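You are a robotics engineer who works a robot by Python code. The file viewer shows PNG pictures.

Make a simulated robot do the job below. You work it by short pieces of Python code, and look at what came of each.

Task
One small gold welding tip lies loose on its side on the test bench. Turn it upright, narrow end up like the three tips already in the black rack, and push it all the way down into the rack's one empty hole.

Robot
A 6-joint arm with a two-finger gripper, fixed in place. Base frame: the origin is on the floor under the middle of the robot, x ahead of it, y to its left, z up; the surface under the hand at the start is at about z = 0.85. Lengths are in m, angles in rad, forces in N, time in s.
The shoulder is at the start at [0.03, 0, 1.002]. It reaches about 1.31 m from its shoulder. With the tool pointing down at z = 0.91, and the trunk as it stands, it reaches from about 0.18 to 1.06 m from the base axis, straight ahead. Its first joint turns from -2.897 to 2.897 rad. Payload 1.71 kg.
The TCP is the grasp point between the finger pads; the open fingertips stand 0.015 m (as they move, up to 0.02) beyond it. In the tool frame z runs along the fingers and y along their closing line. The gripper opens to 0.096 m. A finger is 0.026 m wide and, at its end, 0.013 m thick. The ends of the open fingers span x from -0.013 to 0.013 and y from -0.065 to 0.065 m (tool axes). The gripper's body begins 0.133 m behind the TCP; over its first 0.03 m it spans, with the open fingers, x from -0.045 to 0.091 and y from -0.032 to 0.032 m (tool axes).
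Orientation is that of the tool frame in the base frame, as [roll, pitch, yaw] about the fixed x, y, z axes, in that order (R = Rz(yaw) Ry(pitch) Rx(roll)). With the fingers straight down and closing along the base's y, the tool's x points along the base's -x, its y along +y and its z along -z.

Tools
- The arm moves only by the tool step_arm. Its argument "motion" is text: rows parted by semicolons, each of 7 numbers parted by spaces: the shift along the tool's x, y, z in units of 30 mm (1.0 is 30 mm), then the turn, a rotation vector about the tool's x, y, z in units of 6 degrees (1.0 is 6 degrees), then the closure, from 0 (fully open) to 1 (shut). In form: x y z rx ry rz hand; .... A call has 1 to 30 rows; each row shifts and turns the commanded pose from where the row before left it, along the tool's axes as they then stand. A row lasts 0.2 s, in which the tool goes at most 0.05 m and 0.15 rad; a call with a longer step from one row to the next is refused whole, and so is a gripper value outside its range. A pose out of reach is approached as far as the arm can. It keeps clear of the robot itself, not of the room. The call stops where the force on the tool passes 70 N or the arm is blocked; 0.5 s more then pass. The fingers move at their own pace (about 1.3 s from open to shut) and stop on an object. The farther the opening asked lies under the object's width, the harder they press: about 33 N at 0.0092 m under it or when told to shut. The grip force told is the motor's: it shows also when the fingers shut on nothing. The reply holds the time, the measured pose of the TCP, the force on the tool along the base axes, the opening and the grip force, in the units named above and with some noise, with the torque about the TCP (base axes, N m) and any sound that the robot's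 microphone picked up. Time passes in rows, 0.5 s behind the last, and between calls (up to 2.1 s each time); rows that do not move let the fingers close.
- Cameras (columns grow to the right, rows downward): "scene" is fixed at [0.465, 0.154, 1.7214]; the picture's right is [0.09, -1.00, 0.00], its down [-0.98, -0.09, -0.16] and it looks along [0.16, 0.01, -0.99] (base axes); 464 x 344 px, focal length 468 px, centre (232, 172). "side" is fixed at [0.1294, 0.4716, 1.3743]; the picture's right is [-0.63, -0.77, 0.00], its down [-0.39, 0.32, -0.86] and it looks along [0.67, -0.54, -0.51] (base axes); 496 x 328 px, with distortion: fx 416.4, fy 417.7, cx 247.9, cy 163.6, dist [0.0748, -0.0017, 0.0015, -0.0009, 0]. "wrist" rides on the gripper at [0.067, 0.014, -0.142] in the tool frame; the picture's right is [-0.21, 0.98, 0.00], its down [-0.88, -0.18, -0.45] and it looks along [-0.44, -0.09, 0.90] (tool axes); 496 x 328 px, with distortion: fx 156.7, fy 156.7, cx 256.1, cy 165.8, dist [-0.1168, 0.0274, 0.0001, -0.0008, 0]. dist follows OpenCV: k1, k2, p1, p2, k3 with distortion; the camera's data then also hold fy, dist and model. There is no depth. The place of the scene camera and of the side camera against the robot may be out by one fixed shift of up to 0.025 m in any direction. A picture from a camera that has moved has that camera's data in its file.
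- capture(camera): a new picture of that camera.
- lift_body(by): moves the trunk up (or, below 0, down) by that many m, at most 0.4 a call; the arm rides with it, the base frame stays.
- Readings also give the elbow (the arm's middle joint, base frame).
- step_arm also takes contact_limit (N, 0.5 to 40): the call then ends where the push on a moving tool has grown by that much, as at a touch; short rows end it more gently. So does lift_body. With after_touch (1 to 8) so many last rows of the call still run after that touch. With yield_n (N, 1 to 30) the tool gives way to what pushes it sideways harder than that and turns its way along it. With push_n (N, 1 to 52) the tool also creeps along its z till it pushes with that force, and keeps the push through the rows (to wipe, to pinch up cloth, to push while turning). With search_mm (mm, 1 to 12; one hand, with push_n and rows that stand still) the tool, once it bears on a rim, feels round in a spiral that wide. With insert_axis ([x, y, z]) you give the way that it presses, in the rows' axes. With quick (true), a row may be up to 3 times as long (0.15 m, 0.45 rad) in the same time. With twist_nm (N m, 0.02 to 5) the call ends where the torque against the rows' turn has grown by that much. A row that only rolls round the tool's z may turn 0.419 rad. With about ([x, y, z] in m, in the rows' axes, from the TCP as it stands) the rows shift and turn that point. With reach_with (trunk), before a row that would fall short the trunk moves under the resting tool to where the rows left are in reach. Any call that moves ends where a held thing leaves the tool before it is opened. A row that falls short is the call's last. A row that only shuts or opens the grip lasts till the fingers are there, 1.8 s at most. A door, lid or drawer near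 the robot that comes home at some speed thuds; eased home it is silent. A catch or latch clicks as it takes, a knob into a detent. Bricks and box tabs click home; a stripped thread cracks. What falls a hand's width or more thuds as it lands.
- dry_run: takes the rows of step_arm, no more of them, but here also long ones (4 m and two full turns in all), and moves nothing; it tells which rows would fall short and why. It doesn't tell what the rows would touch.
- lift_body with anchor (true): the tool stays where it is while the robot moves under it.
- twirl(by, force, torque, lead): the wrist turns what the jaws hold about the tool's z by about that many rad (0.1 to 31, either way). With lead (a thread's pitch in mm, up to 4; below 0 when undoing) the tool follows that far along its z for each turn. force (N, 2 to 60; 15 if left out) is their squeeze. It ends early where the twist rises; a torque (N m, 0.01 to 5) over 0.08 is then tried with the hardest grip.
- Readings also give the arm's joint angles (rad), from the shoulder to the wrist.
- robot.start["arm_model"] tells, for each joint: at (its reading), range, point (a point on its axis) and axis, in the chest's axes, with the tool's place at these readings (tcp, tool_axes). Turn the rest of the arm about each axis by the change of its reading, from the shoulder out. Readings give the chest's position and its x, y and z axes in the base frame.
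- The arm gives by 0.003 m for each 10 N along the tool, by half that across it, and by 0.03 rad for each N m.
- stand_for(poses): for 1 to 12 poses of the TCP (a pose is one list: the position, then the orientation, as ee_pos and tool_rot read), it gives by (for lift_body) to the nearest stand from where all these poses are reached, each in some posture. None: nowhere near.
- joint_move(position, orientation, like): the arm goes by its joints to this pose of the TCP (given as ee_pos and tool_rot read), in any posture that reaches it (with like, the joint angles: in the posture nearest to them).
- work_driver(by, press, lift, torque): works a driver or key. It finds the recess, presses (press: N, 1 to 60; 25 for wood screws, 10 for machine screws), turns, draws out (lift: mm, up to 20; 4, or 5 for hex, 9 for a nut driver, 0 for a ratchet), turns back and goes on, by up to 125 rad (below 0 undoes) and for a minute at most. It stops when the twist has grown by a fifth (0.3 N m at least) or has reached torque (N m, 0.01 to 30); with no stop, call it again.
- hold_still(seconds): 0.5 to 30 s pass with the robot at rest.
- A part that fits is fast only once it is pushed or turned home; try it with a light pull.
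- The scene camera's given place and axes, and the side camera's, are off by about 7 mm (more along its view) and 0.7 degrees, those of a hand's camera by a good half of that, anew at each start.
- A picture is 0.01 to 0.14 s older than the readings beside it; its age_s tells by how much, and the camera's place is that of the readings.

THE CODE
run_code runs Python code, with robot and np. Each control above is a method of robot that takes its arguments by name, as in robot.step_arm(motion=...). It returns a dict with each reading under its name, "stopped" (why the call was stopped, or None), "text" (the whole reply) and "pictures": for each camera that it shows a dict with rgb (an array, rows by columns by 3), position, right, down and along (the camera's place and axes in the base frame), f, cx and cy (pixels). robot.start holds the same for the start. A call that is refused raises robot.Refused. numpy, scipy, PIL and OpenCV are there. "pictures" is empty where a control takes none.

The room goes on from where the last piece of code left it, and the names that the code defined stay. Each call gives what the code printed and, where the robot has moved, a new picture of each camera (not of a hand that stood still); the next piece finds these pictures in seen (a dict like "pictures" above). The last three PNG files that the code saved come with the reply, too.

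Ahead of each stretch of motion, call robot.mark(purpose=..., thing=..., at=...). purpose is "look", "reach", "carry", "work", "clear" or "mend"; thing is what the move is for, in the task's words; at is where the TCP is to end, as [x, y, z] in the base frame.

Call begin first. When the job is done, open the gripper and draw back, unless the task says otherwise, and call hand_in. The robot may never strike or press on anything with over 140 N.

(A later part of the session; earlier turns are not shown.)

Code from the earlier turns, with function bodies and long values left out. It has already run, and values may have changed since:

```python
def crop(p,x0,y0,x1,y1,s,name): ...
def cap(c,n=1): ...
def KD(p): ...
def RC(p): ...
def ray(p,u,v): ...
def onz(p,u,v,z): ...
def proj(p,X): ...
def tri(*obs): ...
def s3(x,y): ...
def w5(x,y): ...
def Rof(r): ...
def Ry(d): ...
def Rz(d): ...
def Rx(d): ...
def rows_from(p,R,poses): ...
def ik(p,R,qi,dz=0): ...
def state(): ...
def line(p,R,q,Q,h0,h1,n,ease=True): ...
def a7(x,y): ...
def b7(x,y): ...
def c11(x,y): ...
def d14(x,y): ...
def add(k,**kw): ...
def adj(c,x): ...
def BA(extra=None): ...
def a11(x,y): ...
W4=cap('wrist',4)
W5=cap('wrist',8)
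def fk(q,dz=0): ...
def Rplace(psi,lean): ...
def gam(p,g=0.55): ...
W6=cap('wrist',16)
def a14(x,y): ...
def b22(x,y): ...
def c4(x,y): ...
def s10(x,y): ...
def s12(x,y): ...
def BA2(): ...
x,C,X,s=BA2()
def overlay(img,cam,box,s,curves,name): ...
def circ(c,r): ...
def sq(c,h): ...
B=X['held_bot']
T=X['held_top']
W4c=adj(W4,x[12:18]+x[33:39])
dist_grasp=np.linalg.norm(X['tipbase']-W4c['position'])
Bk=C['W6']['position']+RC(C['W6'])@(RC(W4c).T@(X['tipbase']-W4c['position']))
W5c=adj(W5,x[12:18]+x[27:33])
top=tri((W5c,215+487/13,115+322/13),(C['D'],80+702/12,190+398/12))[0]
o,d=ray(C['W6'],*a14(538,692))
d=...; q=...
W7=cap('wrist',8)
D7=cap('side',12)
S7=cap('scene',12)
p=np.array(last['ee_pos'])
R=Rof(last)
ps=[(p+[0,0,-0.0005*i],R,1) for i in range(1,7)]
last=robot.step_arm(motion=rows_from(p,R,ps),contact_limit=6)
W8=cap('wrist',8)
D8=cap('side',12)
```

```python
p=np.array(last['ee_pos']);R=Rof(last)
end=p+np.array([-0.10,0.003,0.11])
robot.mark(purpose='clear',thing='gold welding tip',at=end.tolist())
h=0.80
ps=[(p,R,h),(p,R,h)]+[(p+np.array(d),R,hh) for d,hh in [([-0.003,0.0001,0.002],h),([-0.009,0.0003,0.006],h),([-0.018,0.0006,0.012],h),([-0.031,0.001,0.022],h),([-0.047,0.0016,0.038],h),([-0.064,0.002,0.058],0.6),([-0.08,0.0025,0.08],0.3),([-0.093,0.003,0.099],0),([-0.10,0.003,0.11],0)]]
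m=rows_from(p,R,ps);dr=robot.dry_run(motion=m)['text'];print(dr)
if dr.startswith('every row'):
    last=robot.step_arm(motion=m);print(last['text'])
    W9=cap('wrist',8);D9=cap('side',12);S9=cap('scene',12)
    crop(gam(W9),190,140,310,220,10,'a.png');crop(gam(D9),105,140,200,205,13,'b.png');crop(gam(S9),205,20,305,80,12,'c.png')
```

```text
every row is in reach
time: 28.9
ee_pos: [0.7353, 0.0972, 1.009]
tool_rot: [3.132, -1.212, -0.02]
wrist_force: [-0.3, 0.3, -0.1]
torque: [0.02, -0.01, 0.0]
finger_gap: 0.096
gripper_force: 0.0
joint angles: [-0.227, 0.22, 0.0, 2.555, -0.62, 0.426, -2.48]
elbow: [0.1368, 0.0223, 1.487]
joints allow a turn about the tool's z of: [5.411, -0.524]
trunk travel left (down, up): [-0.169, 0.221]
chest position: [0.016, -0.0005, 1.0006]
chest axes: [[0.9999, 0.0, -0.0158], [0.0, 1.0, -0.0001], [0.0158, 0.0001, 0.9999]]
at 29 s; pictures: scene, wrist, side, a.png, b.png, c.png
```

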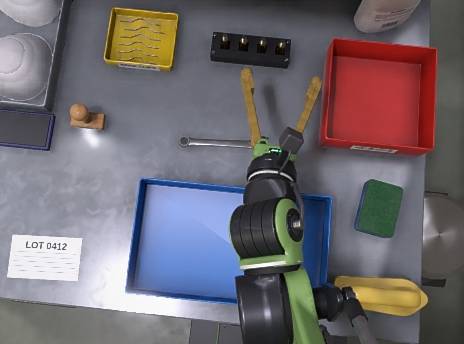

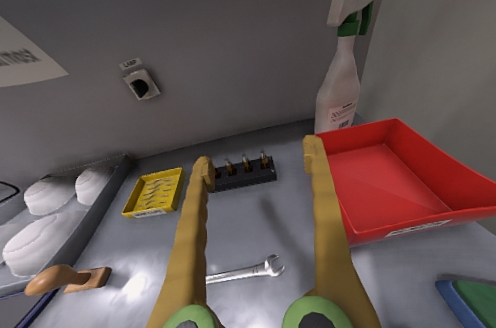

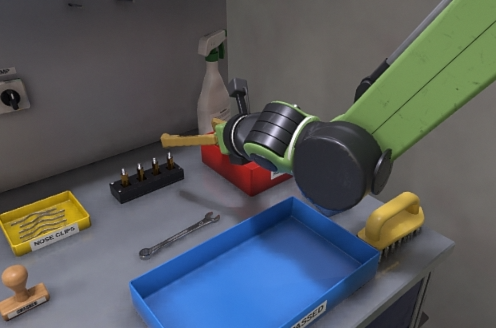

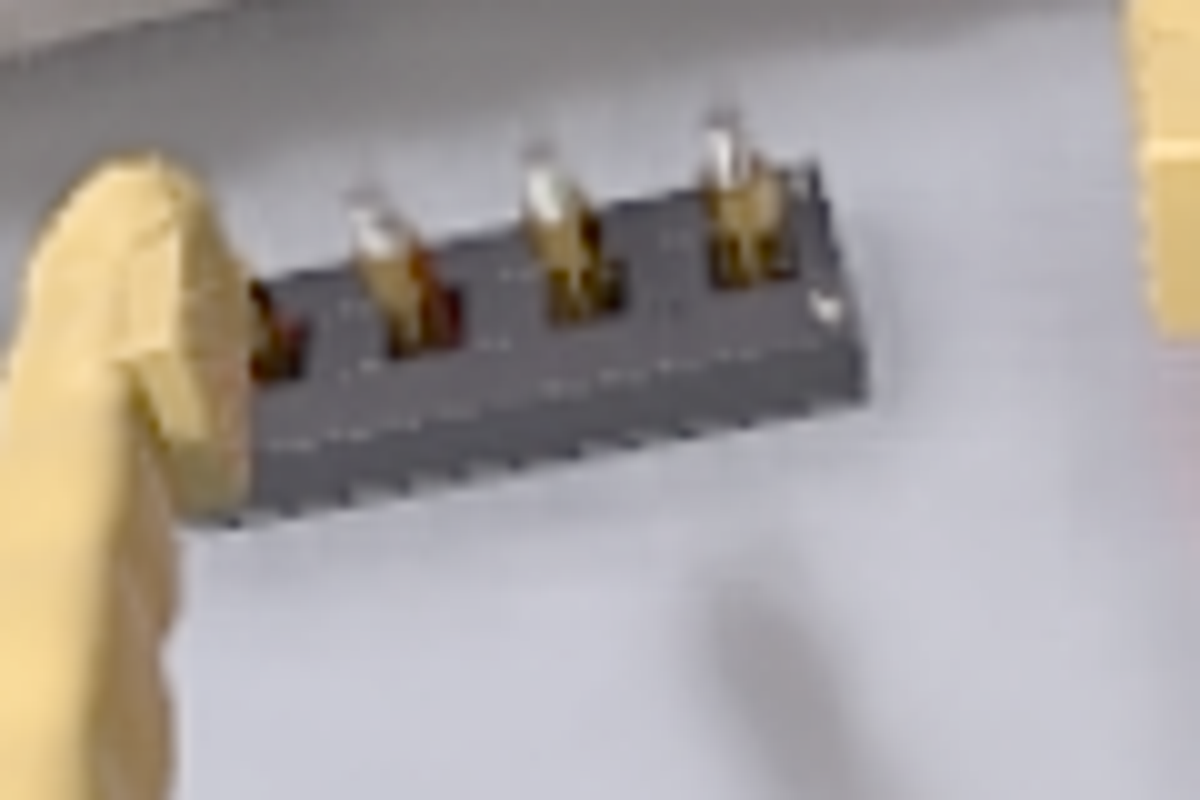

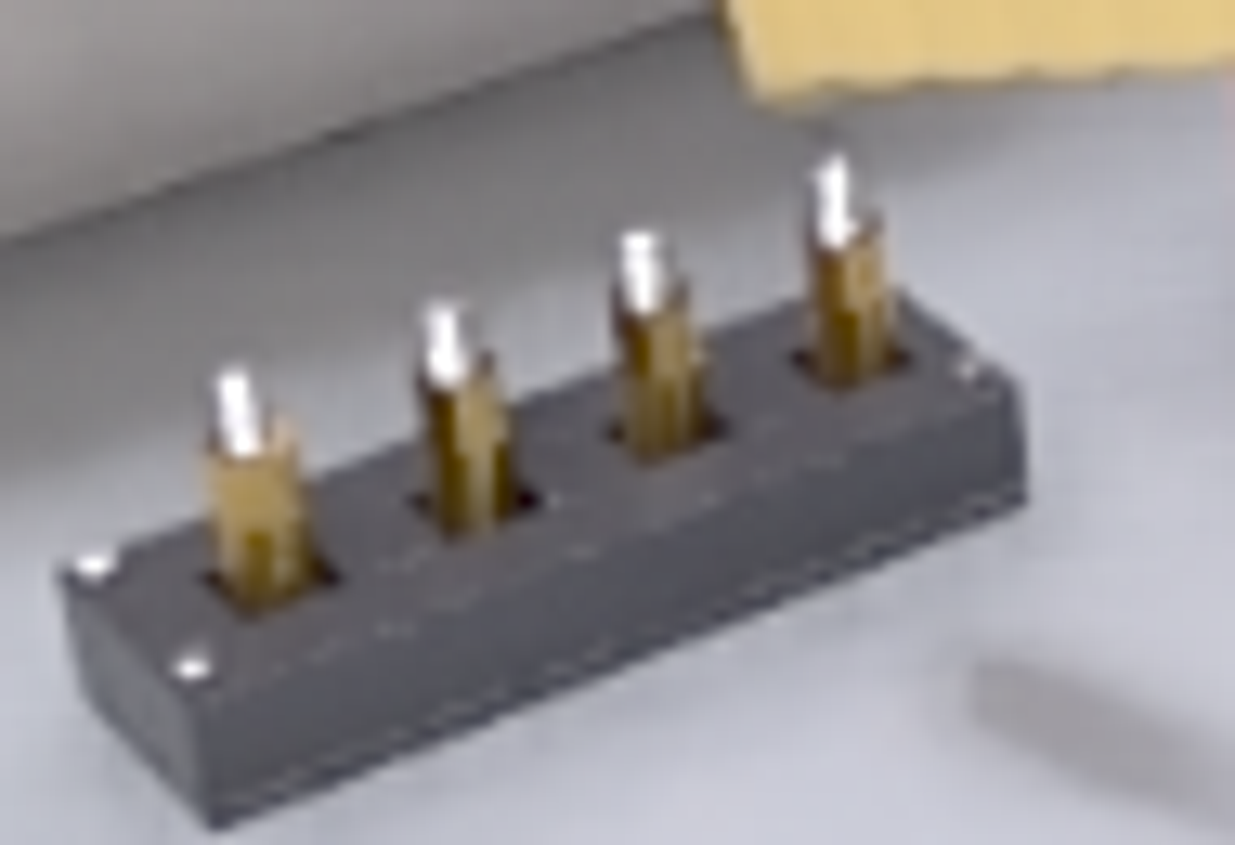

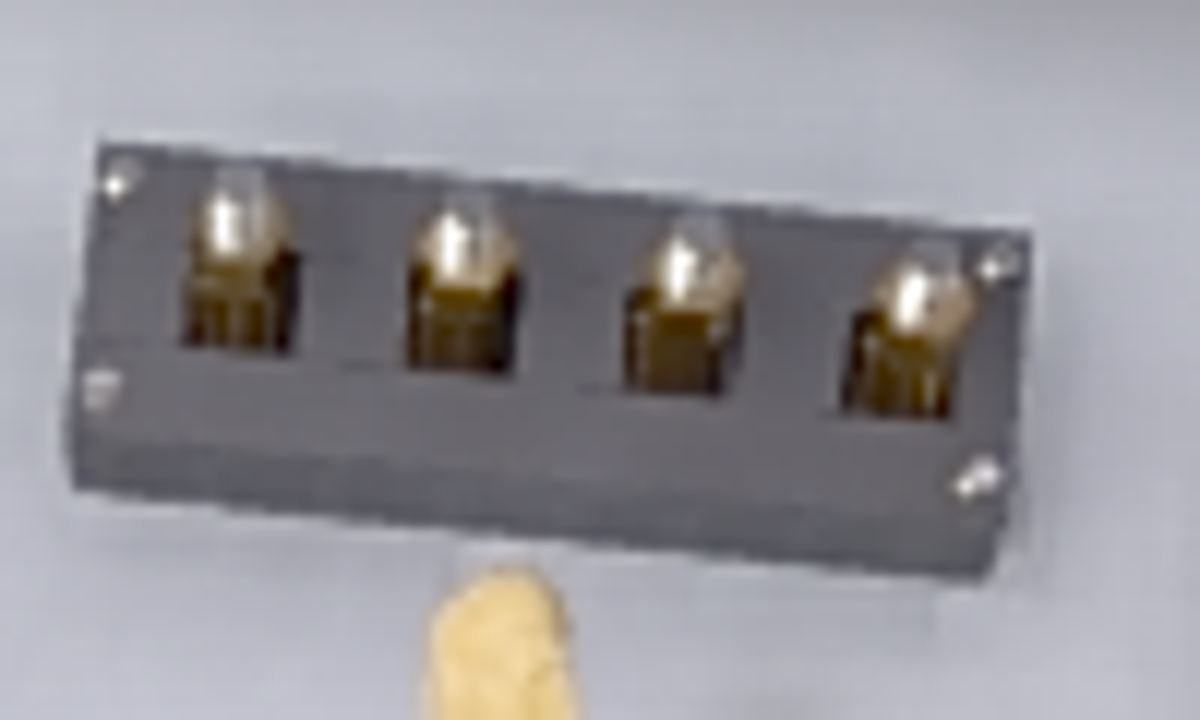

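Request:
hand_in()

```text
Handed in.
```

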